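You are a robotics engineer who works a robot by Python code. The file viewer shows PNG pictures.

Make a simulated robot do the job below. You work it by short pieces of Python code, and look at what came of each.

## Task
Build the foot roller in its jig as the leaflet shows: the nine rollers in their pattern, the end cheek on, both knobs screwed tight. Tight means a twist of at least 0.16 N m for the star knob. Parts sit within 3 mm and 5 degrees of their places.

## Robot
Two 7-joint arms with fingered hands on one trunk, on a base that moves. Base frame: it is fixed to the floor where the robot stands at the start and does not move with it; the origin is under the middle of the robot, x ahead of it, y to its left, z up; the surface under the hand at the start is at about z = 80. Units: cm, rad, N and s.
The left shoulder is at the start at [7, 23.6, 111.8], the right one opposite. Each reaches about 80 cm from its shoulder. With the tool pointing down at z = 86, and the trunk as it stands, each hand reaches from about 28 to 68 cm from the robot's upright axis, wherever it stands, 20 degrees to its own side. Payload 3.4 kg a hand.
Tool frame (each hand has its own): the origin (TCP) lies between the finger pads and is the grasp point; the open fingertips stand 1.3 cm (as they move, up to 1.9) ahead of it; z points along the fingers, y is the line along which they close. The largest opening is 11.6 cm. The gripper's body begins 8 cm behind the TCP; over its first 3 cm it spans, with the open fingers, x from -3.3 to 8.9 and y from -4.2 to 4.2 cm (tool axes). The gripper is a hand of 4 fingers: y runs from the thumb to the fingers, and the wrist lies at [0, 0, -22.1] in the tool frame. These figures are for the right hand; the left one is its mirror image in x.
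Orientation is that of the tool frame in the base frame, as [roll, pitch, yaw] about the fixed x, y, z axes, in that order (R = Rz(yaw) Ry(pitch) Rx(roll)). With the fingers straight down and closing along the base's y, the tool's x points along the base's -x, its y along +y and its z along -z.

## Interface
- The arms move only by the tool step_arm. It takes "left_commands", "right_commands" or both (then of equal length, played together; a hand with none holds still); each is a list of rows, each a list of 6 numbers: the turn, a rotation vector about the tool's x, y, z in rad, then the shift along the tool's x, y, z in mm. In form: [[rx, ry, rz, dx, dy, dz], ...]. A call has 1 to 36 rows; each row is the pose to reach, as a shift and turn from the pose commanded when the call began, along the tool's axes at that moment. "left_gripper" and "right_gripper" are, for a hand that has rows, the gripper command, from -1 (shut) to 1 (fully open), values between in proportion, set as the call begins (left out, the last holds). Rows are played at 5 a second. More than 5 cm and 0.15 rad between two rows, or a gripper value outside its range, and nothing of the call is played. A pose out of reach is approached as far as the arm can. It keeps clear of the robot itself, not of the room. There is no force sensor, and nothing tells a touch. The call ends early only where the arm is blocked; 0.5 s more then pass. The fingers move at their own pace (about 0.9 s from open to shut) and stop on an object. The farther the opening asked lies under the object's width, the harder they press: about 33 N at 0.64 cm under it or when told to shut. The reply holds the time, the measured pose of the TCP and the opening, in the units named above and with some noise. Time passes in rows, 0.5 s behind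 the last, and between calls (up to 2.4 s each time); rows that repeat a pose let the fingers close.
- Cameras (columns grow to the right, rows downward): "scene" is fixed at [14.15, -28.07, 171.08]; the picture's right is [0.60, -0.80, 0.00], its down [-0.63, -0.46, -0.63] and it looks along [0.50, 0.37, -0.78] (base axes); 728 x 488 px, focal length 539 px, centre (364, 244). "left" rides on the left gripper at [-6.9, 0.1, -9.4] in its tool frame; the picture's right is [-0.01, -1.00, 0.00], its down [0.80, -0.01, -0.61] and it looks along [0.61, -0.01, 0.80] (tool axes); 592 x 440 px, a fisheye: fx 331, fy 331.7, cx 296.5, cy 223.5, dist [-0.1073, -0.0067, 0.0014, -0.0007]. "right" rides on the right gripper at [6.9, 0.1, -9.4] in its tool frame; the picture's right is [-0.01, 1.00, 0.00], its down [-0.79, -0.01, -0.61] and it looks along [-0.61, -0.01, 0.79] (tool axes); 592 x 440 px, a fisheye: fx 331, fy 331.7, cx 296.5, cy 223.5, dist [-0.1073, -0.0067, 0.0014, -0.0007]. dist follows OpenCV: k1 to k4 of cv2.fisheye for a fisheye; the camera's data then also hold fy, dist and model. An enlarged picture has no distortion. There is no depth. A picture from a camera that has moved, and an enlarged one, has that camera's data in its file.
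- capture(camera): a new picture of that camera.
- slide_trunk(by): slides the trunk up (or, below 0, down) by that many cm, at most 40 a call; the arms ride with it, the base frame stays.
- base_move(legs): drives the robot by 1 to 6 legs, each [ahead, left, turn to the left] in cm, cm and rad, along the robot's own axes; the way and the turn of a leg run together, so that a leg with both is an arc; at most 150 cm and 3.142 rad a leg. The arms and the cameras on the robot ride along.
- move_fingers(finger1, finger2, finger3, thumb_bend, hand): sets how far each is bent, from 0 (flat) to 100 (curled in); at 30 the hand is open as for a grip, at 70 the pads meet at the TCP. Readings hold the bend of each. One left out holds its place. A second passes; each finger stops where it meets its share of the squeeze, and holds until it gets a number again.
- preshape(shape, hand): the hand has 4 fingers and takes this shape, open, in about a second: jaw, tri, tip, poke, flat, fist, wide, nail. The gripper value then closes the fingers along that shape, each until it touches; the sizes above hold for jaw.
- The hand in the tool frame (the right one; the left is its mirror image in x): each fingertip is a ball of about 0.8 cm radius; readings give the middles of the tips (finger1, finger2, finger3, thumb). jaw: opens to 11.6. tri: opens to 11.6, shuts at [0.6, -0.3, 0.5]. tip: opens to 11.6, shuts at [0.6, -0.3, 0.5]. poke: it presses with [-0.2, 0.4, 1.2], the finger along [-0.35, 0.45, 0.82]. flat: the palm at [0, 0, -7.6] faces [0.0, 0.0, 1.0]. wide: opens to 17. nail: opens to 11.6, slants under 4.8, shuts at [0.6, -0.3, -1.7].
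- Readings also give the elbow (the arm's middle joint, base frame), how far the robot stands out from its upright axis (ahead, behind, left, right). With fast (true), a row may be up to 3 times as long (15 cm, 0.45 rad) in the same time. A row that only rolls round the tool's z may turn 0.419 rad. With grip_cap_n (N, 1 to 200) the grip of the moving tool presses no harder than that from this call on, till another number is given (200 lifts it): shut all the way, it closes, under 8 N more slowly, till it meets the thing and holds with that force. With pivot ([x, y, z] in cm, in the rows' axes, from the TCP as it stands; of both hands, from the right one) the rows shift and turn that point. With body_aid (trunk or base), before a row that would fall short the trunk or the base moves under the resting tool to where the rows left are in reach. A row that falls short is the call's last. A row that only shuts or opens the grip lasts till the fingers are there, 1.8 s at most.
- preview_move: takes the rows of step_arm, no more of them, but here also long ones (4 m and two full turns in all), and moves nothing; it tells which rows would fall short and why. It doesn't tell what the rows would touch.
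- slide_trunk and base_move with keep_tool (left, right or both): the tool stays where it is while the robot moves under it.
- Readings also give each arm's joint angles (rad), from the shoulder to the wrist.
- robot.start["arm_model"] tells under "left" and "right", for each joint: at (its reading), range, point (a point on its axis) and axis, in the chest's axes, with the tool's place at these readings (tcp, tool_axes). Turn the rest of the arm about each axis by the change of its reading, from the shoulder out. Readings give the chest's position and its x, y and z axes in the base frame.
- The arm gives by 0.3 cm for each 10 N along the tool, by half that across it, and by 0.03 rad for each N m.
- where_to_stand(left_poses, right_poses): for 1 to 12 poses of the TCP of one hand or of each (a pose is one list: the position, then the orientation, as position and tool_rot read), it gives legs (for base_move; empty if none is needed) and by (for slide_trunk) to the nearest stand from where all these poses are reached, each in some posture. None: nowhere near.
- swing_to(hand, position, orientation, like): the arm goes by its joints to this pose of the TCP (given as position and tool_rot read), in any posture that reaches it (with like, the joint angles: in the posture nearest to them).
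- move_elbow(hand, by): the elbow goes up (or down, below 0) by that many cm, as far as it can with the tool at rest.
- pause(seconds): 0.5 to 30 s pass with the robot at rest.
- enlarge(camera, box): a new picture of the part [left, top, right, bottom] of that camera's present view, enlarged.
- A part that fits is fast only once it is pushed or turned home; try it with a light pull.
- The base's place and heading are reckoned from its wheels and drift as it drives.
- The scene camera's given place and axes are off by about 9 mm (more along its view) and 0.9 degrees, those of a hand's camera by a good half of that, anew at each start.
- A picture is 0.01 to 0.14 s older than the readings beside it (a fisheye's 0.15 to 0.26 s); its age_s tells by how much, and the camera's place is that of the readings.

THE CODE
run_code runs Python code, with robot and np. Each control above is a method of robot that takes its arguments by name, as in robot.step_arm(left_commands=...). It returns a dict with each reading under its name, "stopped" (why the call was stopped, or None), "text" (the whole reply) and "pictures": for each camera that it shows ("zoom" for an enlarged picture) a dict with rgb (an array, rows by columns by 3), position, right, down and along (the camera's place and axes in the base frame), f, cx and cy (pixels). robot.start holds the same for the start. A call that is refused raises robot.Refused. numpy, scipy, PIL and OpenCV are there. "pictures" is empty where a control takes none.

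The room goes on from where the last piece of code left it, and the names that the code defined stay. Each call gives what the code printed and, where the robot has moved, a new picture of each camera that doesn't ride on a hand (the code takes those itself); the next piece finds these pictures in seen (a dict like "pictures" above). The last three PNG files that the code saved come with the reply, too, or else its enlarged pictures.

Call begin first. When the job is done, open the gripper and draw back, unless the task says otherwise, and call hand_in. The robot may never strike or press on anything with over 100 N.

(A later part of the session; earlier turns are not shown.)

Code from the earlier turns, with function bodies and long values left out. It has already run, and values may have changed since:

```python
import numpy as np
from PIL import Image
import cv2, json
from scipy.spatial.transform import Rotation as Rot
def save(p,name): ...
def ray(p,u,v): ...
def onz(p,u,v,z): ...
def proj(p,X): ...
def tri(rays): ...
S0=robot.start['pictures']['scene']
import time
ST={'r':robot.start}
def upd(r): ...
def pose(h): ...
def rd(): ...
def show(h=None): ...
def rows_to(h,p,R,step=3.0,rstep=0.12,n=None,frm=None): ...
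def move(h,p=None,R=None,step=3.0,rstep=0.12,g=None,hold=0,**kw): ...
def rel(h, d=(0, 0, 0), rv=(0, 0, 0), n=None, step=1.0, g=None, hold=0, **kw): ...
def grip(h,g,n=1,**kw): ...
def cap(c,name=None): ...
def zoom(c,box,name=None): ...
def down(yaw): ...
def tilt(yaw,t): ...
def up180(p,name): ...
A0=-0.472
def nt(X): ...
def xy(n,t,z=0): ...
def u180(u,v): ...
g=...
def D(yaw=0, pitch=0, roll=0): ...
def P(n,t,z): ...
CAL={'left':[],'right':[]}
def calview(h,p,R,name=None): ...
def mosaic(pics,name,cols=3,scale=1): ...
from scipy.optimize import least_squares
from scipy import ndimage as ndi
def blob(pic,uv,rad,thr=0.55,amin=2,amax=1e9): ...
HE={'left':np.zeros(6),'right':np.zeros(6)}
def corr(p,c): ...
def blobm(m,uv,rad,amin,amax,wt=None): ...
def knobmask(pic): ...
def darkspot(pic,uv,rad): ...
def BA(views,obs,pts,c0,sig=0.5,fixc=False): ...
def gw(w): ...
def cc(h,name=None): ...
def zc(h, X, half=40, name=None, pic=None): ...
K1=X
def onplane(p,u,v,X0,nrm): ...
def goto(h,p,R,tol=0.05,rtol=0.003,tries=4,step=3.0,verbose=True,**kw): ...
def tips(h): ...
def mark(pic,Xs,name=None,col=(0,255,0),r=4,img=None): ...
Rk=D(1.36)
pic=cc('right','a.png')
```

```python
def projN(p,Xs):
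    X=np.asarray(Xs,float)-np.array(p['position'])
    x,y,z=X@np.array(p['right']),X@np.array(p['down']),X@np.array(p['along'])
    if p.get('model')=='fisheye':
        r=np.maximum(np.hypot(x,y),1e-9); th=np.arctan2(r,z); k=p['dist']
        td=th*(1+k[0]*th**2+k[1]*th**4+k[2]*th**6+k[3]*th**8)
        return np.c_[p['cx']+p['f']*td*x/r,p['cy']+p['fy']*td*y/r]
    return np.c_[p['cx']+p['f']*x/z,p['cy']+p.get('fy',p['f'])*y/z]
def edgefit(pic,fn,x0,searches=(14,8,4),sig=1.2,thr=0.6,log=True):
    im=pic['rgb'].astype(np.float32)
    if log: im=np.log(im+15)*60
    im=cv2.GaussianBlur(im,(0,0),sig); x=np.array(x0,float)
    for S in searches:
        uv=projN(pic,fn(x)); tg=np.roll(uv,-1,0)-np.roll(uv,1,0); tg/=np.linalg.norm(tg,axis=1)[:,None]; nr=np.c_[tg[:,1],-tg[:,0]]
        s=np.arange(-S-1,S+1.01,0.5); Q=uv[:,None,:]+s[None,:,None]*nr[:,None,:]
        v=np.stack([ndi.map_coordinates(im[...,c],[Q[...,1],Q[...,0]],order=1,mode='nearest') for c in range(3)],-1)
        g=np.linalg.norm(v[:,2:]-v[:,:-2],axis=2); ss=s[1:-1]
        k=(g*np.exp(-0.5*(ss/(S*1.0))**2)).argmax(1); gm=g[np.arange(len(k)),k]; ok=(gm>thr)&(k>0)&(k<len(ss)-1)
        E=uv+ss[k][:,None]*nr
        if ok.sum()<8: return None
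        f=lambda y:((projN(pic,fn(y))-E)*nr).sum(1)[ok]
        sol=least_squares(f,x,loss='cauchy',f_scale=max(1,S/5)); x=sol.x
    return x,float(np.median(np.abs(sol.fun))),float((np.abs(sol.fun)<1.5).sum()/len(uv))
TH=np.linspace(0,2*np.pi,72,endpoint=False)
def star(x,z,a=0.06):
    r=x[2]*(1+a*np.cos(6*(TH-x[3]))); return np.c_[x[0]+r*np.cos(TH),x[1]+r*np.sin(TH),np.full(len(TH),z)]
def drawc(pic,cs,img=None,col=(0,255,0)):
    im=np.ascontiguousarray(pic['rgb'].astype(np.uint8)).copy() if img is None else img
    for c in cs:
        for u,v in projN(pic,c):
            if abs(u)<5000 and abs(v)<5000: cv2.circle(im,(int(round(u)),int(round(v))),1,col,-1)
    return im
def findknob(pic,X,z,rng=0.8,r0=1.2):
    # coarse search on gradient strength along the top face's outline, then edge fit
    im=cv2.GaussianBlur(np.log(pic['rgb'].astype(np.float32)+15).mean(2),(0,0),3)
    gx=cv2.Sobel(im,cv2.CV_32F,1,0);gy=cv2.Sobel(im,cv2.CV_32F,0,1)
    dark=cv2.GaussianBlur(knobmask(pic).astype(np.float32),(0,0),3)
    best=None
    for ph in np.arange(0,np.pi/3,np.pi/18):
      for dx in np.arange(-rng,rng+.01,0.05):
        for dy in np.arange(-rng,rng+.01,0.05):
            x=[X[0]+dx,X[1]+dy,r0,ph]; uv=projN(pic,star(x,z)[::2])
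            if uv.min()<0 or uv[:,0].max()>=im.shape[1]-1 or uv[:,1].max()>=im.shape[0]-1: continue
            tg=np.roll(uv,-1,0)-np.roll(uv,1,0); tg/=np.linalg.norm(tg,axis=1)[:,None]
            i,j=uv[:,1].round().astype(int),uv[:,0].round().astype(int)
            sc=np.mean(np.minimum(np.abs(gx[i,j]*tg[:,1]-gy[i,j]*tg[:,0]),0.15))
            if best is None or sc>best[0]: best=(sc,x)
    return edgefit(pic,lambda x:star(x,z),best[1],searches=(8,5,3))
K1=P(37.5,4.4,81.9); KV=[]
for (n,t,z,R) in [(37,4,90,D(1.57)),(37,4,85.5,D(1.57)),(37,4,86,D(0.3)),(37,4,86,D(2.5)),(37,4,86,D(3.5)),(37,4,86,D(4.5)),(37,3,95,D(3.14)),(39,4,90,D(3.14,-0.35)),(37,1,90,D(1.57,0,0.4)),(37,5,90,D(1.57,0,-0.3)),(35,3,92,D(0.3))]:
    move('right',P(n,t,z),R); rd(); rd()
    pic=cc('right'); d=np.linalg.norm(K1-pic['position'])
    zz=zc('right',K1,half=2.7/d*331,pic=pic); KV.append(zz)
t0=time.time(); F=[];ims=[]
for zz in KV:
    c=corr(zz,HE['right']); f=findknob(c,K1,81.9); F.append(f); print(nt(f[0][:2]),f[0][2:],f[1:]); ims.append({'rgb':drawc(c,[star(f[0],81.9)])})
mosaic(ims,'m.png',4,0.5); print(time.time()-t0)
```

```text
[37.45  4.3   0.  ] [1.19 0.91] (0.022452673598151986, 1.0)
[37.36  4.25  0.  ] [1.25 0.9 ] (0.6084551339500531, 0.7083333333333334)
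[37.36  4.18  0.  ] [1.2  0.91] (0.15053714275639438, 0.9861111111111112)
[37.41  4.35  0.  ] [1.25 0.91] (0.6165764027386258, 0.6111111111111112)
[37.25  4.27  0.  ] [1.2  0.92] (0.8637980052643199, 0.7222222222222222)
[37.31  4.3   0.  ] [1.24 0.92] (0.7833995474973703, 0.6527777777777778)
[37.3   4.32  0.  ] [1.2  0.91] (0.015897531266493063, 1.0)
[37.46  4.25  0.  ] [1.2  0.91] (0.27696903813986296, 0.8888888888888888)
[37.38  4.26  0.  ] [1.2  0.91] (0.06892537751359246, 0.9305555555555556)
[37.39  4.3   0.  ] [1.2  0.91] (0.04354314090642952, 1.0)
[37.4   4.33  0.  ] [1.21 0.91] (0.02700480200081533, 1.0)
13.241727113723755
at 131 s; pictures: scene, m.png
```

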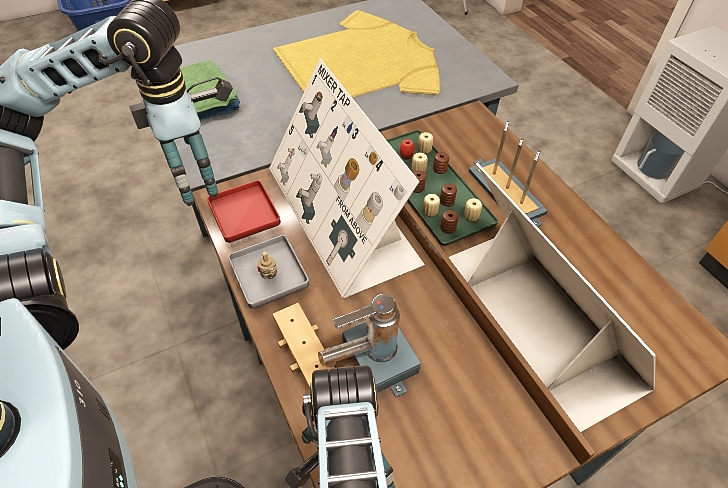

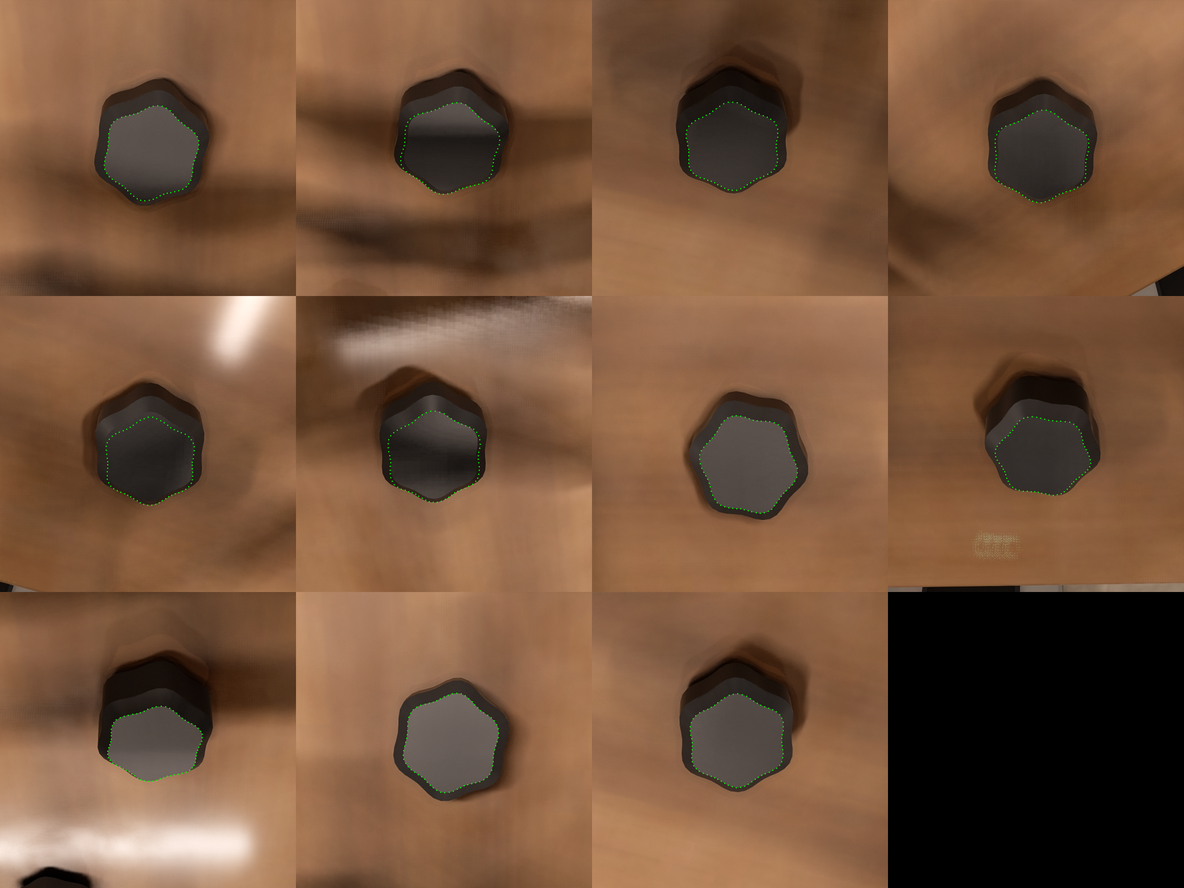

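```python
def he_from_knob(KV,c0,X0,ph,z0=81.9):
    ob=[]
    for zz in KV:
        c=corr(zz,c0); best=None
        f0=findknob(c,X0,z0,rng=0.5)
        for d in [(0,0),(.04,0),(-.04,0),(0,.04),(0,-.04),(.08,0),(-.08,0),(0,.08),(0,-.08)]:
            f=edgefit(c,lambda x:star([x[0],x[1],1.2,x[3]],x[2]),[f0[0][0]+d[0],f0[0][1]+d[1],z0,f0[0][3]],searches=(3,2,2),thr=0.3)
            if f is not None and (best is None or f[2]-f[1]>best[2]-best[1]): best=f
        print(nt(best[0][:3]),best[0][3].round(3),np.round(best[1:],2))
        ob.append((zz,projN(c,star([best[0][0],best[0][1],1.2,best[0][3]],best[0][2])[::6]),best[0][3]))
    return ob
obK=he_from_knob(KV,HE['right'],K1,0.91)
def solve_he(obK,c0,X0,extra=None):
    def res(x):
        out=[]
        for zz,uv,ph in obK:
            c=corr(zz,x[:6]); pr=projN(c,star([x[6],x[7],1.2,x[9]+np.round((ph-x[9])/(np.pi/3))*np.pi/3],x[8])[::6]); d=np.linalg.norm(x[6:9]-c['position'])
            e=(pr-uv)*d/c['f']; m=e.mean(0)
            out+=list(m/0.04)+list(((e-m)/0.01).ravel()/2)
        return np.r_[out,x[:3]/0.01,x[3:6]/0.5]
    s=least_squares(res,np.r_[c0,X0,obK[0][2]],loss='soft_l1')
    print(np.round(s.x[:6],4).tolist(),nt(s.x[6:9]),s.x[9],np.sqrt(np.diag(np.linalg.inv(s.jac.T@s.jac))).round(4).tolist())
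    print((s.fun[:-6].reshape(len(obK),-1)[:,:2]*0.04).T)
    return s.x
x=solve_he(obK,HE['right'],K1)
```

```text
[37.45  4.33 81.83] 0.909 [0.05 1.  ]
[37.33  4.22 81.85] 0.909 [0.15 1.  ]
[37.38  4.18 81.86] 0.908 [0.02 1.  ]
[37.42  4.32 81.82] 0.91 [0.05 1.  ]
[37.41  4.33 81.96] 0.908 [0.19 1.  ]
[37.3   4.31 81.78] 0.912 [0.08 1.  ]
[37.3   4.32 81.92] 0.912 [0.02 1.  ]
[37.42  4.25 81.85] 0.912 [0.07 0.97]
[37.38  4.23 81.93] 0.91 [0.02 0.99]
[37.39  4.3  81.87] 0.91 [0.02 1.  ]
[37.36  4.32 81.99] 0.91 [0.01 1.  ]
[0.0039, 0.0094, 0.0046, -0.1601, 0.4196, -0.3166] [37.37  4.28 81.78] 0.9101249808026273 [0.0033, 0.0036, 0.0021, 0.0698, 0.0777, 0.0627, 0.0161, 0.0174, 0.0769, 0.0056]
[[ 0.06 -0.08  0.06  0.02 -0.01  0.04  0.03 -0.06 -0.01 -0.   -0.06]
 [-0.02  0.04  0.    0.02 -0.01  0.03 -0.03  0.04 -0.02  0.02 -0.02]]
at 131 s; pictures: none, as the robot has not moved
```

```python
HE['right']=x[:6].copy(); K1=x[6:9].copy(); ph=x[9]
def lobe_yaw(ph,near):  # yaw (bench frame) nearest to near with lobes along tool x
    a=ph-A0; return a+np.round((near-a)/(np.pi/3))*np.pi/3
yw=lobe_yaw(ph,1.57); print(yw)
Rk=D(yw)
r=move('right',K1+[0,0,6],Rk,g=gw(3.6))
r=goto('right',K1+[0,0,2.2],Rk,step=1.5)
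def ballc(pic,X,r=0.8):
    d=X-pic['position']; L=np.linalg.norm(d); d/=L; a=np.cross(d,[0,0,1.]); a/=np.linalg.norm(a); b=np.cross(d,a)
    return X-d*r*r/L+r*np.sqrt(1-(r/L)**2)*(np.outer(np.cos(TH),a)+np.outer(np.sin(TH),b))
def handview(h,name,half=85,extra=[]):
    p,R=pose(h); z=corr(zc(h,p+R.apply([0,0,0.7]),half),HE[h])
    Image.fromarray(drawc(z,[ballc(z,X)[::2] for X in tips(h)]+extra)).save(name); return z
z=handview('right','a.png',extra=[star([K1[0],K1[1],1.2,ph],K1[2])])
print(ST['r']['right_fingertips'])
```

```text
1.3821249808026272
  goto right 0 [ 0.05  0.12 -0.11] 0.0085
  goto right 1 [-0.13  0.01  0.04] 0.0071
  goto right 2 [-0.12 -0.05  0.01] 0.0071
  goto right 3 [-0.06 -0.05 -0.02] 0.0075
[[1.8, 2.64, 0.53], [-2.03, 2.6, 0.53], [-1.93, -2.62, 0.55], [1.9, -2.58, 0.33]]
at 137 s; pictures: scene, a.png
```

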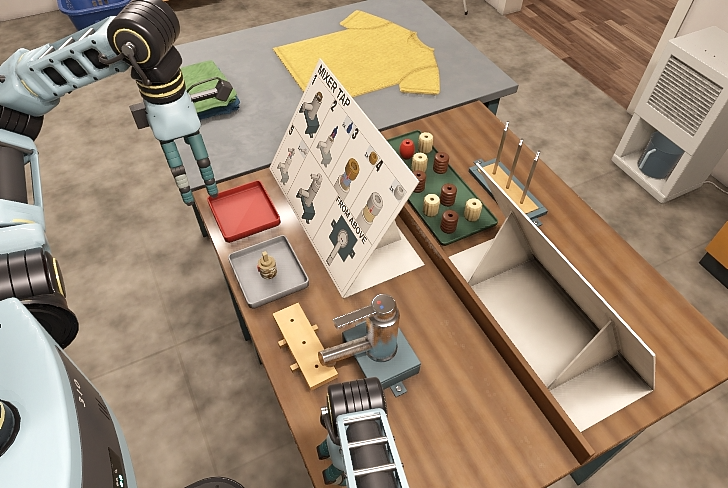

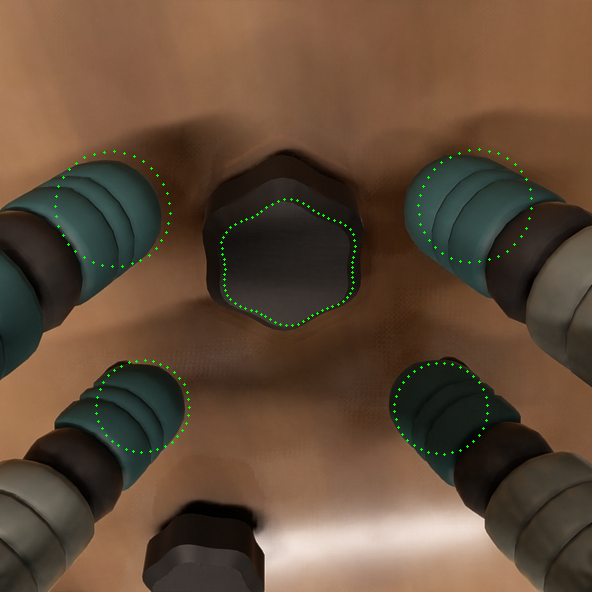

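```python
r=goto('right',K1+[0,0,-0.3],Rk,step=1.0,tries=2)
r=grip('right',-1,n=8,grip_cap_n=8)
print(r['right_grip_width'],r['right_bend'],r['right_fingertips']); print(nt(pose('right')[0]-K1))
z=handview('right','a.png',extra=[star([K1[0],K1[1],1.2,ph],K1[2])])
```

```text
goto right 0 [ 0.11 -0.05 -0.09] 0.0067
  goto right 1 [ 0.11 -0.01 -0.07] 0.0067
0.67 [70.0, 71.0, 70.0, 67.0] [[1.88, 0.91, 0.36], [-1.88, 0.74, 0.38], [-1.86, -0.77, 0.43], [1.9, -0.89, 0.25]]
[ 0.09 -0.   -0.36]
at 141 s; pictures: scene, a.png
```

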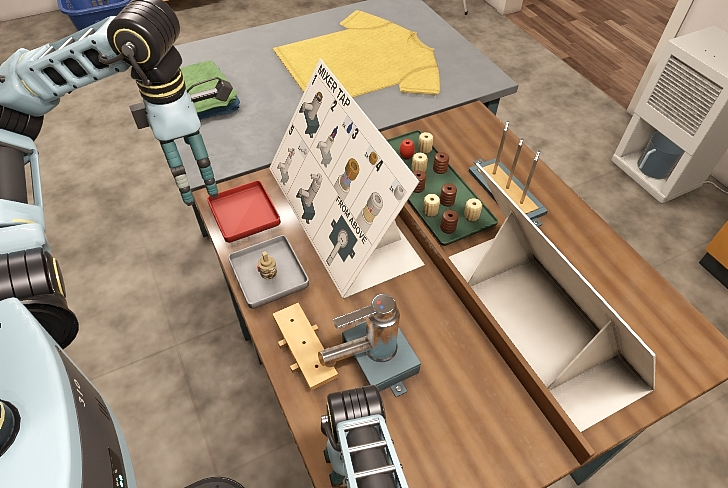

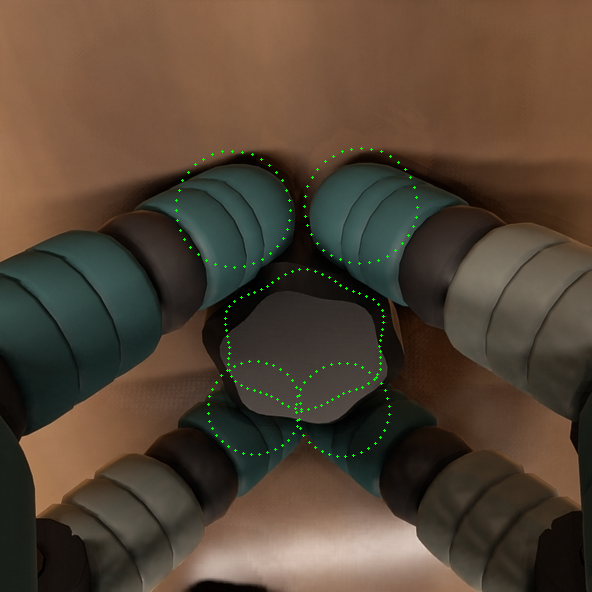

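```python
def star6(x,r=1.2,dz=0,a=0.06):
    rr=r*(1+a*np.cos(6*(TH-x[3]))); L=np.c_[rr*np.cos(TH),rr*np.sin(TH),np.full(len(TH),dz)]
    return x[:3]+Rot.from_rotvec([x[4],x[5],0]).apply(L)
def knob6(pic,uv,z0):
    best=None
    for zz in [z0,z0+0.4]:
        X=onz(pic,*uv,zz); f0=findknob(pic,X,zz,rng=0.2)
        if f0 is None: continue
        f=edgefit(pic,star6,[f0[0][0],f0[0][1],zz,f0[0][3],0,0],searches=(6,3,2,2),thr=0.3)
        if f is not None and(best is None or f[2]-f[1]>best[2]-best[1]): best=f
    return best
f=knob6(z,(301,357),K1[2]); print(nt(f[0][:3]-K1),np.round(f[0][3:],3),f[1:])
p,R=pose('right'); print('in tool',R.inv().apply(f[0][:3]-p))
Image.fromarray(drawc(z,[star6(f[0]),star6(f[0],1.5,-0.3)])).save('a.png')
r=rd(); print(r['right_grip_width'],r['right_bend'],r['right_fingertips'])
```

```text
[0.04 0.18 0.19] [ 0.17 -0.    0.01] (0.010081637242683322, 1.0)
in tool [-0.17  0.08 -0.55]
0.67 [70.0, 71.0, 70.0, 67.0] [[1.88, 0.91, 0.36], [-1.88, 0.74, 0.38], [-1.86, -0.77, 0.43], [1.9, -0.89, 0.25]]
at 142 s; pictures: scene, a.png
```

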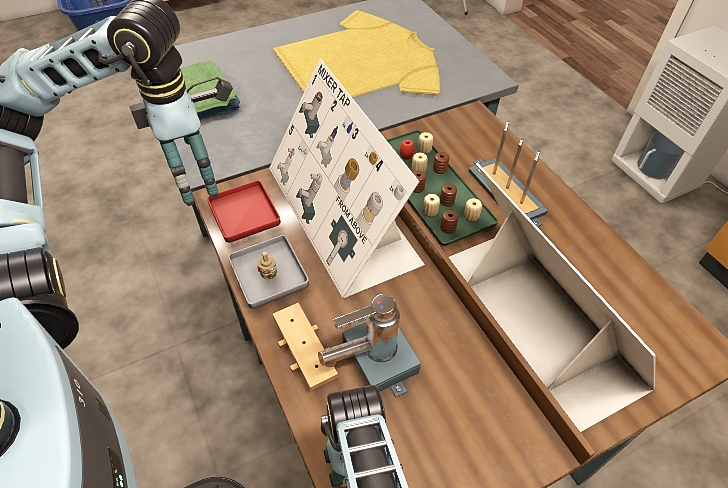

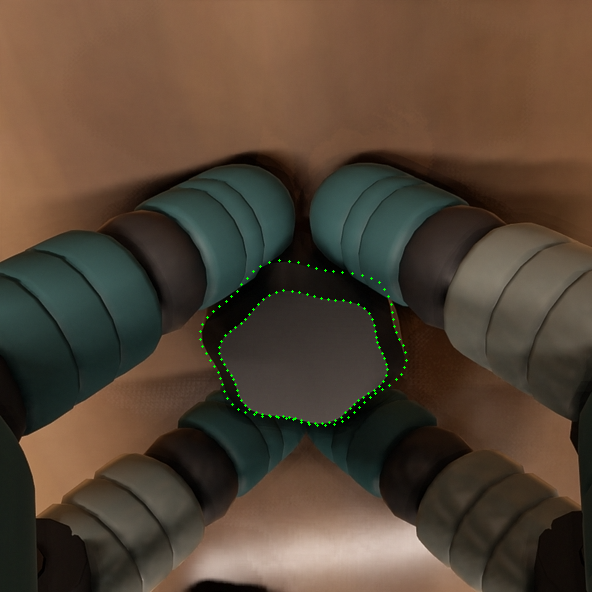

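```python
r=rel('right',[0,0,1.5],step=0.5); r=rd()
def knob_in_hand(h,guess,name=None):
    p,R=pose(h); z=corr(zc(h,p+R.apply([0,0,0.3]),70),HE[h])
    X=p+R.apply(guess); f=knob6(z,proj(z,X),X[2])
    print('knob in tool',R.inv().apply(f[0][:3]-p),'phase',round(float((f[0][3]-np.arctan2(*R.apply([1,0,0])[[1,0]])+np.pi/6)%(np.pi/3)-np.pi/6),3),'tilt',np.round(f[0][4:],3),np.round(f[1:],2))
    if name: Image.fromarray(drawc(z,[star6(f[0])])).save(name)
    return f[0],z
f,z=knob_in_hand('right',[-0.17,0.08,-0.55])
print(r['right_grip_width'],r['right_bend'],r['right_fingertips'])
r=rel('right',[0,0,3],step=1); r=rd()
f,z=knob_in_hand('right',[-0.17,0.08,-0.55],'a.png')
print(r['right_grip_width'],r['right_bend'],r['right_fingertips'])
```

```text
knob in tool [ 0.05 -0.   -0.44] phase 0.303 tilt [-0.01  0.01] [0.03 1.  ]
0.67 [70.0, 71.0, 70.0, 67.0] [[1.97, 0.87, 0.36], [-1.88, 0.74, 0.38], [-1.86, -0.77, 0.43], [1.9, -0.89, 0.25]]
knob in tool [-0.07 -0.01 -0.39] phase 0.306 tilt [-0.01  0.02] [0.02 1.  ]
0.67 [70.0, 71.0, 70.0, 67.0] [[1.97, 0.87, 0.36], [-1.88, 0.74, 0.38], [-1.86, -0.77, 0.43], [1.9, -0.89, 0.25]]
at 145 s; pictures: scene, a.png
```

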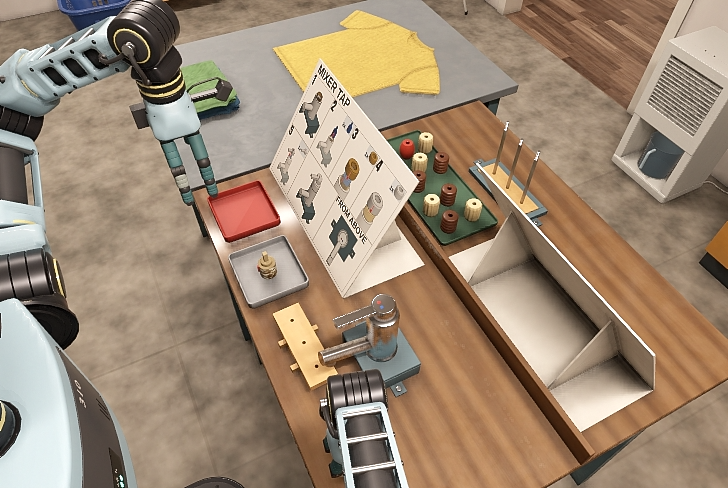

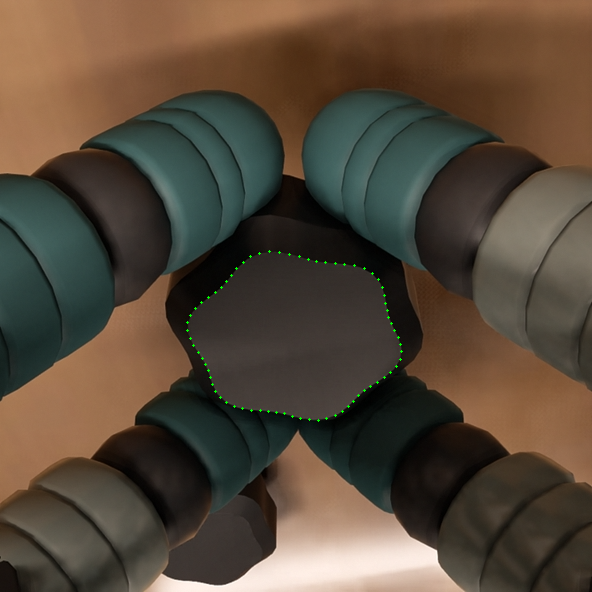

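```python
r=move('right',P(36,0,104),Rk)
r=move('right',P(32,-14,106),D(1.57))
cv=[corr(c[0],HE['right']) for c in CAL['right']]
def mo(k,u,v): return ray(cv[k],u-592*(k%3),v-440*(k//3))
for n,l in dict(spout_end=[(0,404,184),(1,952,259),(2,1455,256),(3,226,643),(4,818,566),(7,921,1069)],
   lever_end=[(1,945,343),(2,1417,330),(4,788,575),(7,929,1159)],top=[(0,402,327),(1,877,371),(4,780,460),(7,858,1195)]).items():
    X,e=tri([mo(*a) for a in l]); print(n,nt(X),np.round(e,1))
r=upd(robot.slide_trunk(by=10)); show()
```

```text
spout_end [38.75 20.65 89.14] [0.3 0.3 0.3 0.1 0.  0.3]
lever_end [41.5  20.76 98.45] [0.1 0.3 0.1 0.3]
top [49.75 20.53 98.13] [0.4 0.3 0.2 0.2]
left [ 48.18  28.89 123.97] [3.142, -0.001, 2.67] w 11.6 q [2.964, 1.251, -2.309, 1.936, -0.995, 2.011, -0.909] elb [34.58, 52.43, 131.76]
right [ 22.05 -27.48 115.84] [3.139, 0.004, -2.047] w 0.67 q [2.552, 1.223, -2.082, 2.114, -1.087, 1.775, 0.86] elb [-6.46, -36.22, 130.62]
base [2.62, 13.94, -0.473] chest [2.9, 13.55, 121.76] t 150.4
at 150 s; pictures: scene
```

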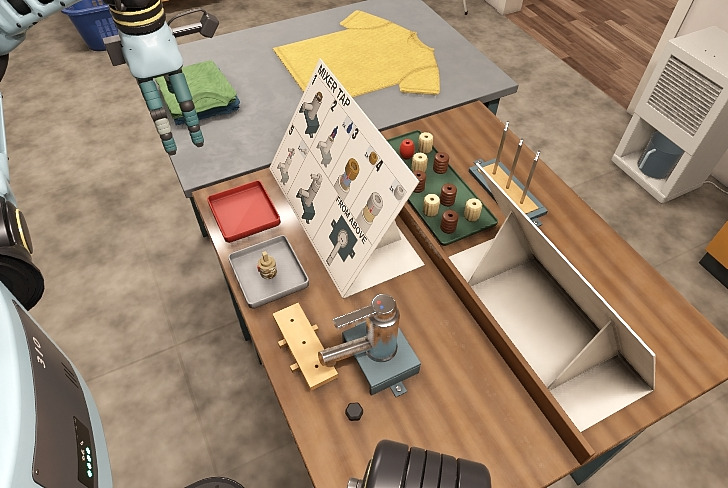

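```python
r=move('right',P(30,-24,114),D(1.0))
r=move('left',P(32,20,112),D(-0.5))
r=move('left',P(35,5,106),D(-1.57)); show('left')
K2=P(41.15,13.0,81.8); KVL=[]
for (n,t,z,R) in [(37,5,96,D(-1.57)),(38,6,87,D(-1.57)),(36,7,87,D(-2.3)),(39,6,88,D(-0.8)),(38,4,88,D(-1.57,0,0.3)),(38,7,104,D(0)),(36,7,104,D(1.2)),(34,8,104,D(2.2)),(34,8,104,D(3.0)),(33,8,90,D(3.0))]:
    move('left',P(n,t,z),R); rd(); rd()
    pic=cc('left'); d=np.linalg.norm(K2-pic['position'])
    if ST['r'].get('stopped'): break
    print(nt(pose('left')[0]),ST['r']['left_joint angles'],nt(ST['r']['left_elbow']),proj(pic,K2))
    zz=zc('left',K2,half=3.0/d*331,pic=pic); KVL.append(zz)
mosaic(KVL,'m.png',4,0.5)
```

```text
left [ 33.24 -11.2  106.15] [3.138, -0.002, 1.095] w 11.6 q [2.04, 0.019, -1.819, 1.573, -1.096, 1.358, -1.703] elb [40.61, 17.97, 133.55]
base [2.62, 13.94, -0.473] chest [2.7, 13.23, 121.68] t 157.9
[37.05  4.8  96.25] [1.869, -0.058, -1.974, 1.48, -1.215, 1.201, -1.735] [ 29.46  33.04 128.69] [247.98 194.34]
[37.89  5.89 86.82] [1.686, -0.087, -2.105, 1.395, -1.333, 1.058, -1.747] [ 30.27  31.96 123.47] [240.97 260.47]
[36.29  7.29 86.89] [1.688, -0.03, -2.096, 1.513, -1.407, 1.058, -2.398] [ 30.3   33.83 123.77] [295.16 265.54]
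[38.91  6.1  88.15] [1.737, -0.105, -2.138, 1.37, -1.258, 1.044, -1.031] [ 30.25  31.43 124.79] [189.46 199.02]
[38.15  3.74 87.8 ] [1.487, -0.38, -1.983, 0.927, -1.477, 1.508, -1.827] [ 27.4   24.15 119.24] [249.94 225.41]
[ 37.79   7.38 104.18] [1.847, 0.099, -1.733, 1.539, -1.29, 1.447, -0.169] [ 29.66  36.89 129.07] [237.8   51.79]
[ 36.17   6.79 103.88] [1.951, 0.068, -1.829, 1.587, -1.187, 1.351, 1.061] [ 28.89  36.14 132.01] [323.66  13.12]
Traceback (most recent call last):
  File "code26", line 11, in <module>
    zz=zc('left',K2,half=3.0/d*331,pic=pic); KVL.append(zz)
  File "code12", line 7, in zc
    z=zoom(h,[u-half*4/3,v-half,u+half*4/3,v+half])
  File "code5", line 34, in zoom
    p=robot.enlarge(camera=c,box=[int(round(b)) for b in box])['pictures']['zoom']
      ~~~~~~~~~~~~~^^^^^^^^^^^^^^^^^^^^^^^^^^^^^^^^^^^^^^^^^^^
Refused: -18 is not a number from 0 to 440
at 182 s; pictures: scene, 232_zoom.png, 237_zoom.png, 242_zoom.png
```

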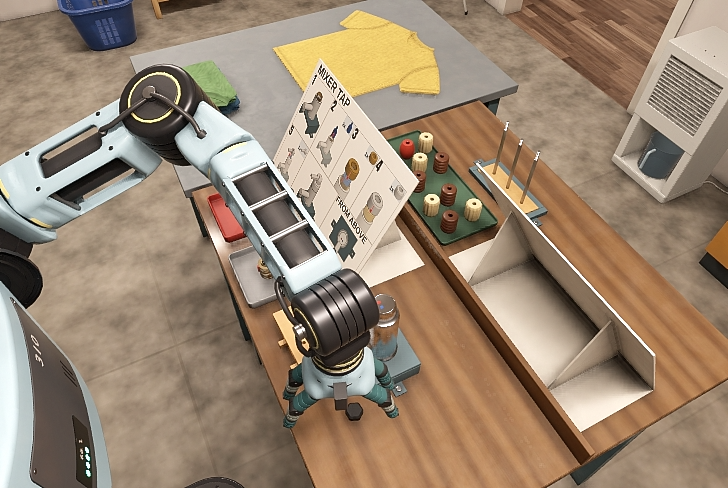

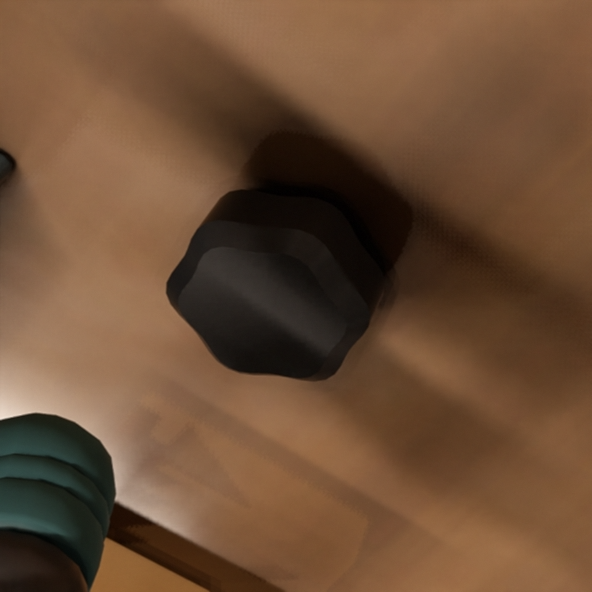

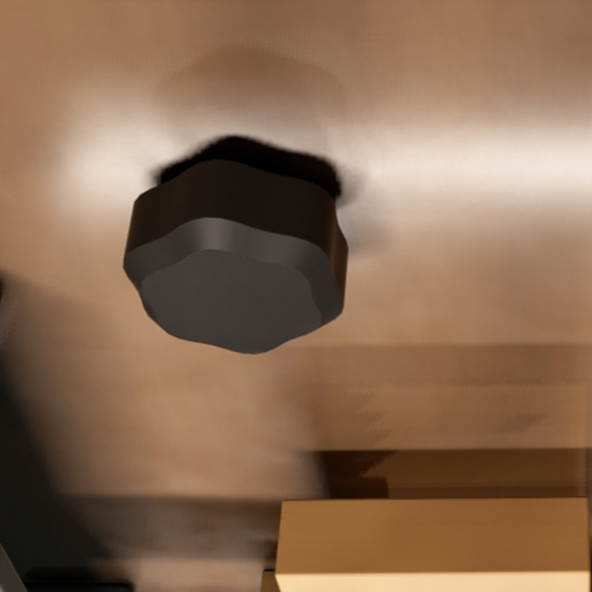

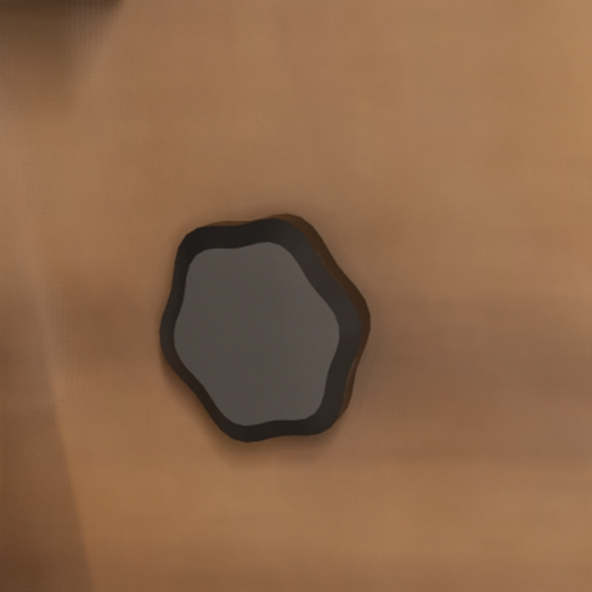

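```python
def zoom(c,box,name=None):
    W,H=(728,488) if c=='scene' else (592,440)
    b=[int(round(v)) for v in box]
    dx=max(0,-b[0])-max(0,b[2]-W); dy=max(0,-b[1])-max(0,b[3]-H)
    b=[max(0,b[0]+dx),max(0,b[1]+dy),min(W,b[2]+dx),min(H,b[3]+dy)]
    p=robot.enlarge(camera=c,box=b)['pictures']['zoom']
    if name: save(p,name)
    return p
def zc(h,X,half=40,name=None,pic=None):
    pic=pic or cc(h); u,v=proj(pic,X)
    return zoom(h,[u-half,v-half,u+half,v+half],name)
for (n,t,z,R) in [(34,8,104,D(2.2)),(34,8,104,D(3.0)),(33,8,90,D(3.0)),(33,8,104,D(3.0))]:
    move('left',P(n,t,z),R); rd(); rd()
    pic=cc('left'); d=np.linalg.norm(K2-pic['position'])
    print(nt(pose('left')[0]),ST['r']['left_joint angles'],nt(ST['r']['left_elbow']),proj(pic,K2))
    zz=zc('left',K2,half=3.0/d*331,pic=pic); KVL.append(zz)
obL=[]
for zz in KVL:
    c=corr(zz,HE['left']); f=findknob(c,K2,81.8,rng=1.0)
    obL+=he_from_knob([zz],HE['left'],np.r_[f[0][:2],81.8],0,81.8)
mosaic([{'rgb':cv2.polylines(np.ascontiguousarray(o[0]['rgb']).copy(),[o[1].round().astype(np.int32)],True,(0,255,0),1)} for o in obL],'m.png',5,0.4)
xL=solve_he(obL,HE['left'],K2)
```

```text
[ 33.9    7.72 104.06] [2.093, 0.086, -1.927, 1.714, -1.072, 1.234, 2.072] [ 27.53  36.57 135.14] [386.48  88.34]
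[ 34.07   8.25 103.97] [2.192, 0.059, -2.023, 1.728, -0.96, 1.145, 2.822] [ 26.39  36.19 137.39] [350.24 142.12]
[32.89  7.91 90.04] [1.981, -0.106, -2.241, 1.709, -1.159, 0.857, 2.948] [ 28.42  31.88 131.46] [382.25 231.75]
[ 33.4    8.29 103.95] [2.201, 0.058, -2.019, 1.744, -0.955, 1.141, 2.831] [ 26.03  35.84 137.23] [349.4  148.01]
[42.14 12.82 82.13] 0.159 [0.1  0.97]
[42.14 12.86 82.15] 0.159 [0.16 0.93]
[41.76 12.23 82.08] 0.162 [0.06 0.97]
[41.94 13.53 82.25] 0.167 [0.1  0.97]
[42.15 12.8  82.1 ] 0.16 [0.07 0.97]
[41.24 14.   82.11] 0.164 [0.04 1.  ]
[40.1  12.4  82.19] 0.164 [0.03 1.  ]
[40.91 11.86 82.16] 0.163 [0.06 1.  ]
[40.87 11.89 82.23] 0.162 [0.15 1.  ]
[40.88 12.04 82.08] 0.161 [0.02 1.  ]
[-0.0009, 0.0019, 0.0008, 0.9925, -0.0179, 0.1968] [41.11 12.94 82.  ] 0.16236914968523616 [0.0019, 0.002, 0.0015, 0.0554, 0.134, 0.1455, 0.0213, 0.0222, 0.1801, 0.0051]
[[-0.02  0.   -0.08  0.02  0.   -0.01  0.06  0.04  0.02 -0.14]
 [ 0.01 -0.01  0.04 -0.01  0.01  0.02  0.03 -0.08 -0.07  0.  ]]
at 194 s; pictures: scene, m.png
```

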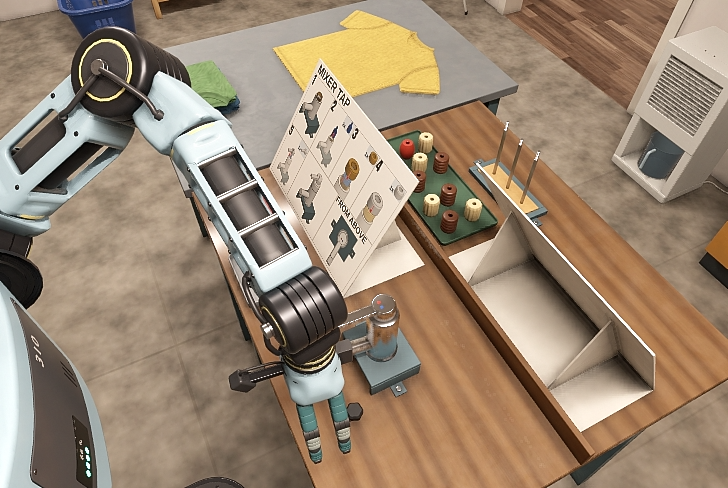

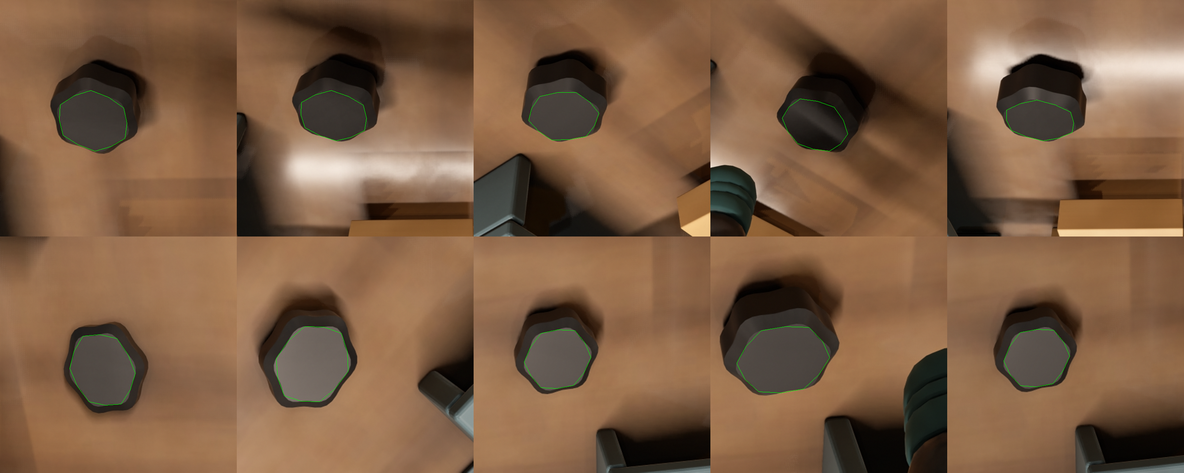

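```python
HE['left']=xL[:6].copy(); K2=xL[6:9].copy(); ph2=xL[9]
print('tap base corner',nt(onz(S0,374,396,80))+[1.5,-0.8,0])
r=move('left',P(36,7,106),D(1.2)); r=move('left',P(36,7,104),D(-0.5)); 
Rk2=D(-2.0)
r=move('left',P(37,7,96),Rk2,g=gw(3.0))
r=move('left',P(38,8,86),Rk2,step=2)
r=goto('left',K2+[0,0,2.2],Rk2,step=1.0,tries=2)
z=handview('left','a.png',extra=[star([K2[0],K2[1],1.2,ph2],K2[2])])
print(ST['r']['left_fingertips']); show('left')
```

```text
tap base corner [45.61 14.45 80.  ]
  goto left 0 [ 0.11 -0.11 -0.18] 0.0031
  goto left 1 [-0.02  0.09  0.23] 0.0087
[[-1.86, 2.3, 0.46], [1.9, 2.35, 0.46], [1.96, -2.27, 0.44], [-1.88, -2.38, 0.5]]
left [42.52 -7.08 84.43] [3.137, 0.007, 0.672] w 2.89 q [1.466, 0.194, -1.925, 1.452, -1.634, 1.176, -2.279] elb [45.06, 21.34, 118.13]
base [2.62, 13.94, -0.473] chest [2.84, 13.4, 121.94] t 209.8
at 210 s; pictures: scene, a.png
```

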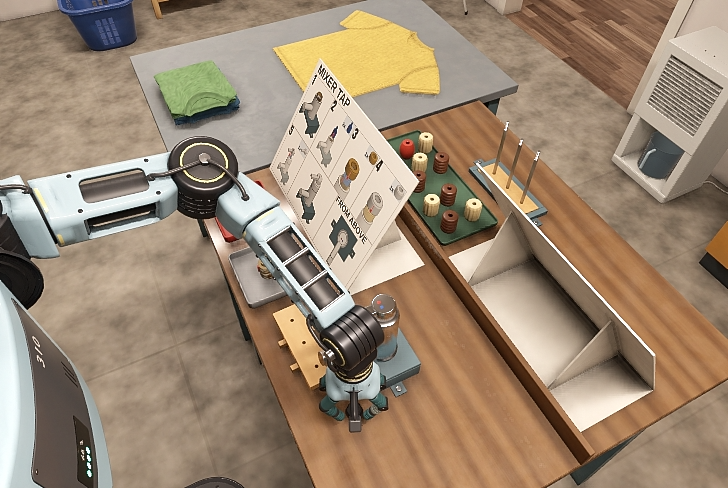

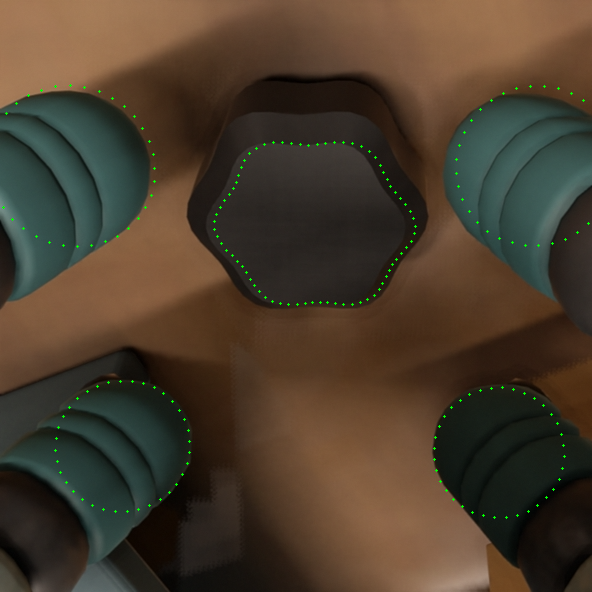

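```python
r=goto('left',np.r_[K2[:2],81.7],Rk2,step=0.7,tries=1)
r=grip('left',-1,n=8,grip_cap_n=8)
print(r['left_grip_width'],r['left_bend'],r['left_fingertips']); print(nt(pose('left')[0]))
r=rel('left',[0,0,2.5],step=0.5); r=rd()
f,z=knob_in_hand('left',[0,0,-0.3],'a.png')
print(r['left_grip_width'],r['left_bend'],r['left_fingertips'])
```

```text
goto left 0 [ 0.09 -0.09 -0.1 ] 0.0072
0.55 [71.0, 70.0, 70.0, 68.0] [[-1.92, 0.66, 0.43], [1.94, 0.73, 0.41], [1.9, -0.84, 0.35], [-1.92, -1.04, 0.45]]
[41.2  12.85 81.6 ]
knob in tool [-0.02  0.04 -0.23] phase -0.205 tilt [ 0.02 -0.02] [0.47 0.85]
0.55 [71.0, 70.0, 69.0, 68.0] [[-1.92, 0.66, 0.43], [1.94, 0.73, 0.41], [1.88, -1.08, 0.47], [-1.91, -0.88, 0.3]]
at 217 s; pictures: scene, a.png
```

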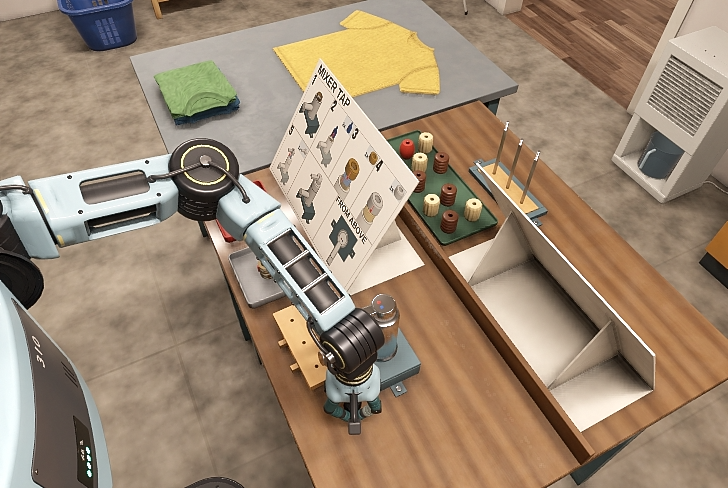

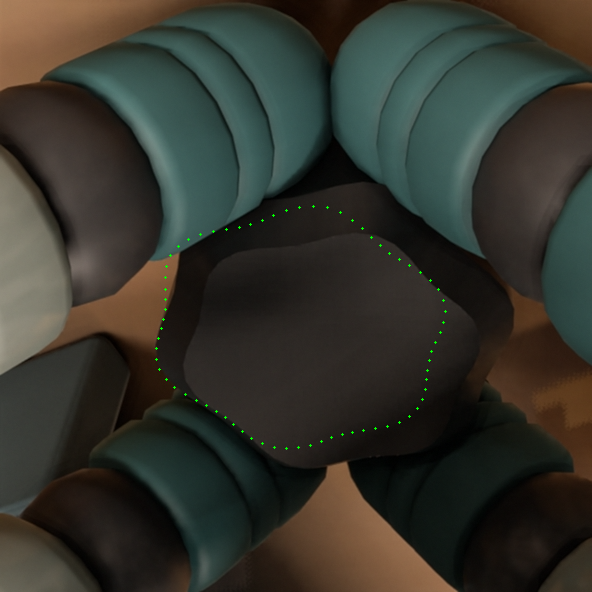

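```python
def fit_from_vertices(z,uvs,X0):
    uvs=np.array(uvs,float); best=None
    for sgn in (1,-1):
      for p0 in np.arange(6)*np.pi/3:
        def f(x): return (projN(z,star6(x)[::12][::sgn])-uvs).ravel()
        s=least_squares(f,np.r_[X0,p0,0,0])
        if abs(s.x[4])+abs(s.x[5])<1.5 and (best is None or s.cost<best.cost): best=s
    return edgefit(z,star6,best.x,searches=(10,6,3,2),thr=0.2)
p,R=pose('left')
f=fit_from_vertices(z,[(365,233),(472,328),(432,412),(300,450),(185,368),(228,252)],p)
print(R.inv().apply(f[0][:3]-p),np.round(f[0][3:],3),f[1:])
g=np.clip((z['rgb']/255.)**0.55*255,0,255)
Image.fromarray(drawc({**z,'rgb':g},[star6(f[0])])).save('a.png')
zoom('scene',[320,380,400,440],'b.png')
```

```text
Traceback (most recent call last):
  File "code30", line 11, in <module>
    f=fit_from_vertices(z,[(365,233),(472,328),(432,412),(300,450),(185,368),(228,252)],p)
  File "code30", line 9, in fit_from_vertices
    return edgefit(z,star6,best.x,searches=(10,6,3,2),thr=0.2)
                           ^^^^^^
AttributeError: 'NoneType' object has no attribute 'x'
at 217 s; pictures: none, as the robot has not moved
```

```python
def fit_from_vertices(z,uvs,X0):
    uvs=np.array(uvs,float); best=None
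    def hexp(x):
        a=x[3]+np.arange(6)*np.pi/3; return x[:3]+Rot.from_rotvec([x[4],x[5],0]).apply(np.c_[1.272*np.cos(a),1.272*np.sin(a),0*a])
    for sgn in (1,-1):
      for p0 in np.arange(6)*np.pi/3:
        s=least_squares(lambda x:(projN(z,hexp(x)[::sgn])-uvs).ravel(),np.r_[X0,p0,0,0])
        if abs(s.x[4])+abs(s.x[5])<1.2 and (best is None or s.cost<best.cost): best=s
    return edgefit(z,star6,best.x,searches=(10,6,3,2),thr=0.2)
p,R=pose('left')
f=fit_from_vertices(z,[(365,233),(472,328),(432,412),(300,450),(185,368),(228,252)],p)
print(R.inv().apply(f[0][:3]-p),np.round(f[0][3:],3),f[1:])
g=np.clip((z['rgb']/255.)**0.55*255,0,255)
Image.fromarray(drawc({**z,'rgb':g},[star6(f[0])])).save('a.png')
_=zoom('scene',[320,380,400,440],'b.png')
```

```text
[ 0.19 -0.21 -0.11] [ 4.52 -0.06  0.05] (0.5167148630345038, 0.875)
at 217 s; pictures: a.png, b.png
```

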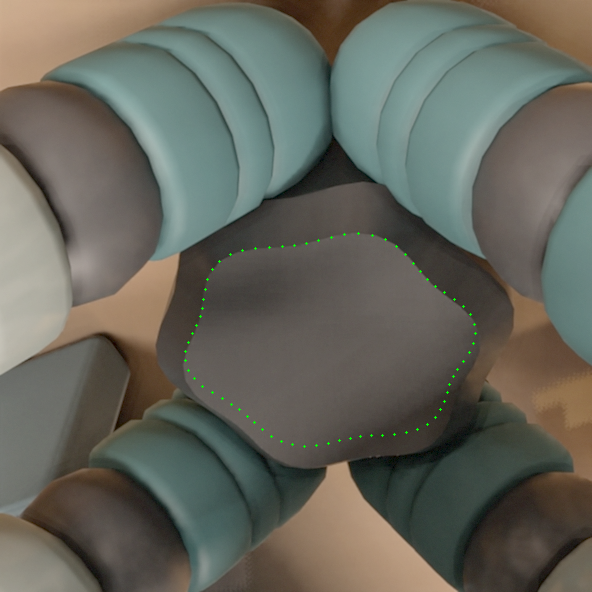

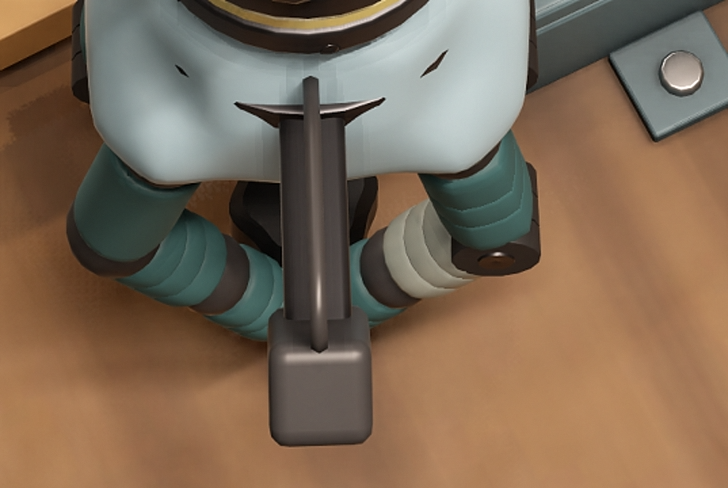

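```python
r=move('left',P(39,5,83.5),Rk2,step=1.5); rd()
def rawz(h,half=70):
    c=(296+(-30 if h=='left' else 0),215)
    return zoom(h,[c[0]-half,c[1]-half,c[0]+half,c[1]+half])
a=rawz('left')
rows=[[0,0,0,0,0,-20],[0,0,0,0,0,0],[0,0,0,15,0,0],[0,0,0,0,0,0],[0,0,0,0,15,0],[0,0,0,0,0,0]]*2
r=upd(robot.step_arm(left_commands=rows)); rd()
b=rawz('left'); c=rawz('right')
mosaic([a,b,c],'m.png',3,0.7)
print(r['left_grip_width'],r['left_bend'],r['left_fingertips'])
```

```text
0.41 [71.0, 70.0, 69.0, 68.0] [[-1.92, 0.66, 0.43], [1.94, 0.73, 0.41], [1.9, -0.9, 0.43], [-1.91, -0.88, 0.3]]
at 223 s; pictures: scene, m.png
```

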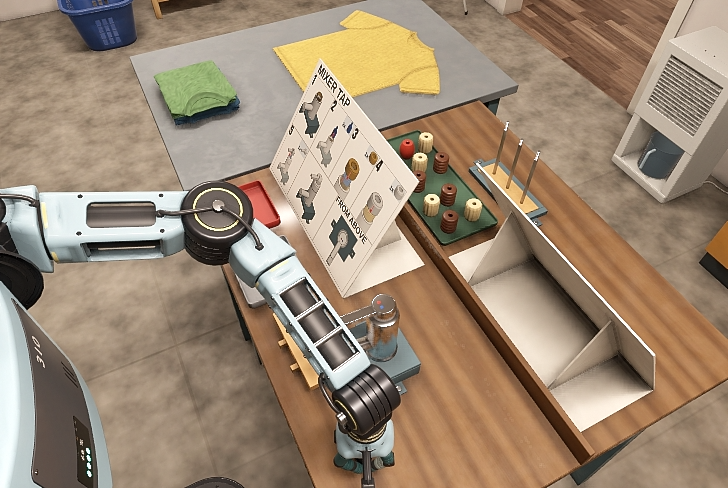

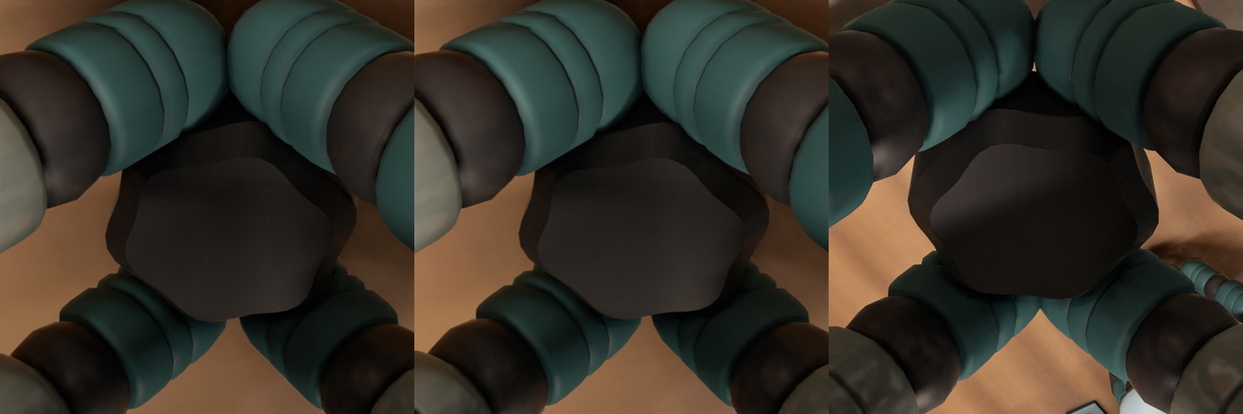

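```python
def base():
    x,y,h=ST['r']['robot x, y, heading']; return np.array([x,y,0]),h
def B(a,l,z):
    b,h=base(); return b+Rot.from_euler('z',h).apply([a,l,z])
def DB(yaw=0): return down(base()[1]+yaw)
r=move('left',P(36,5,106),Rk2,step=2)
r=move('left',B(36,17,114),DB(0.8),step=2)
r=move('right',B(36,-17,114),DB(1.57),step=2)
show(); print(ST['r']['stands out'],nt(base()[0]))
b=nt(base()[0])
r=upd(robot.base_move(legs=[[-3,-60-b[1],0]])); show(); print(nt(base()[0]))
mosaic([cap('left'),cap('right')],'m.png',2)
```

```text
left [ 42.51  12.8  113.99] [3.136, -0.004, -2.819] w 0.57 q [2.142, 0.962, -1.71, 2.162, -1.114, 1.669, 0.424] elb [42.82, 43.0, 132.18]
right [ 26.9  -17.34 113.8 ] [-3.141, -0.002, -2.044] w 0.61 q [2.402, 0.895, -1.988, 2.169, -1.023, 1.52, 1.152] elb [1.47, -34.52, 136.08]
base [2.62, 13.94, -0.473] chest [2.99, 13.52, 122.59] t 233.9
[43.3, 26.3, 50.8, 50.3] [-4.   13.61  0.  ]
left [  6.06 -50.59 113.86] [3.141, 0.0, -2.829] w 0.57 q [2.142, 0.967, -1.71, 2.166, -1.121, 1.665, 0.424] elb [6.64, -20.49, 132.02]
right [ -9.88 -80.56 113.93] [-3.139, -0.001, -2.055] w 0.61 q [2.402, 0.897, -1.986, 2.169, -1.021, 1.52, 1.152] elb [-35.7, -97.07, 135.93]
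base [-33.69, -49.53, -0.482] chest [-33.66, -49.32, 122.72] t 238.5
[ -7.49 -59.43   0.  ]
at 238 s; pictures: scene, m.png
```

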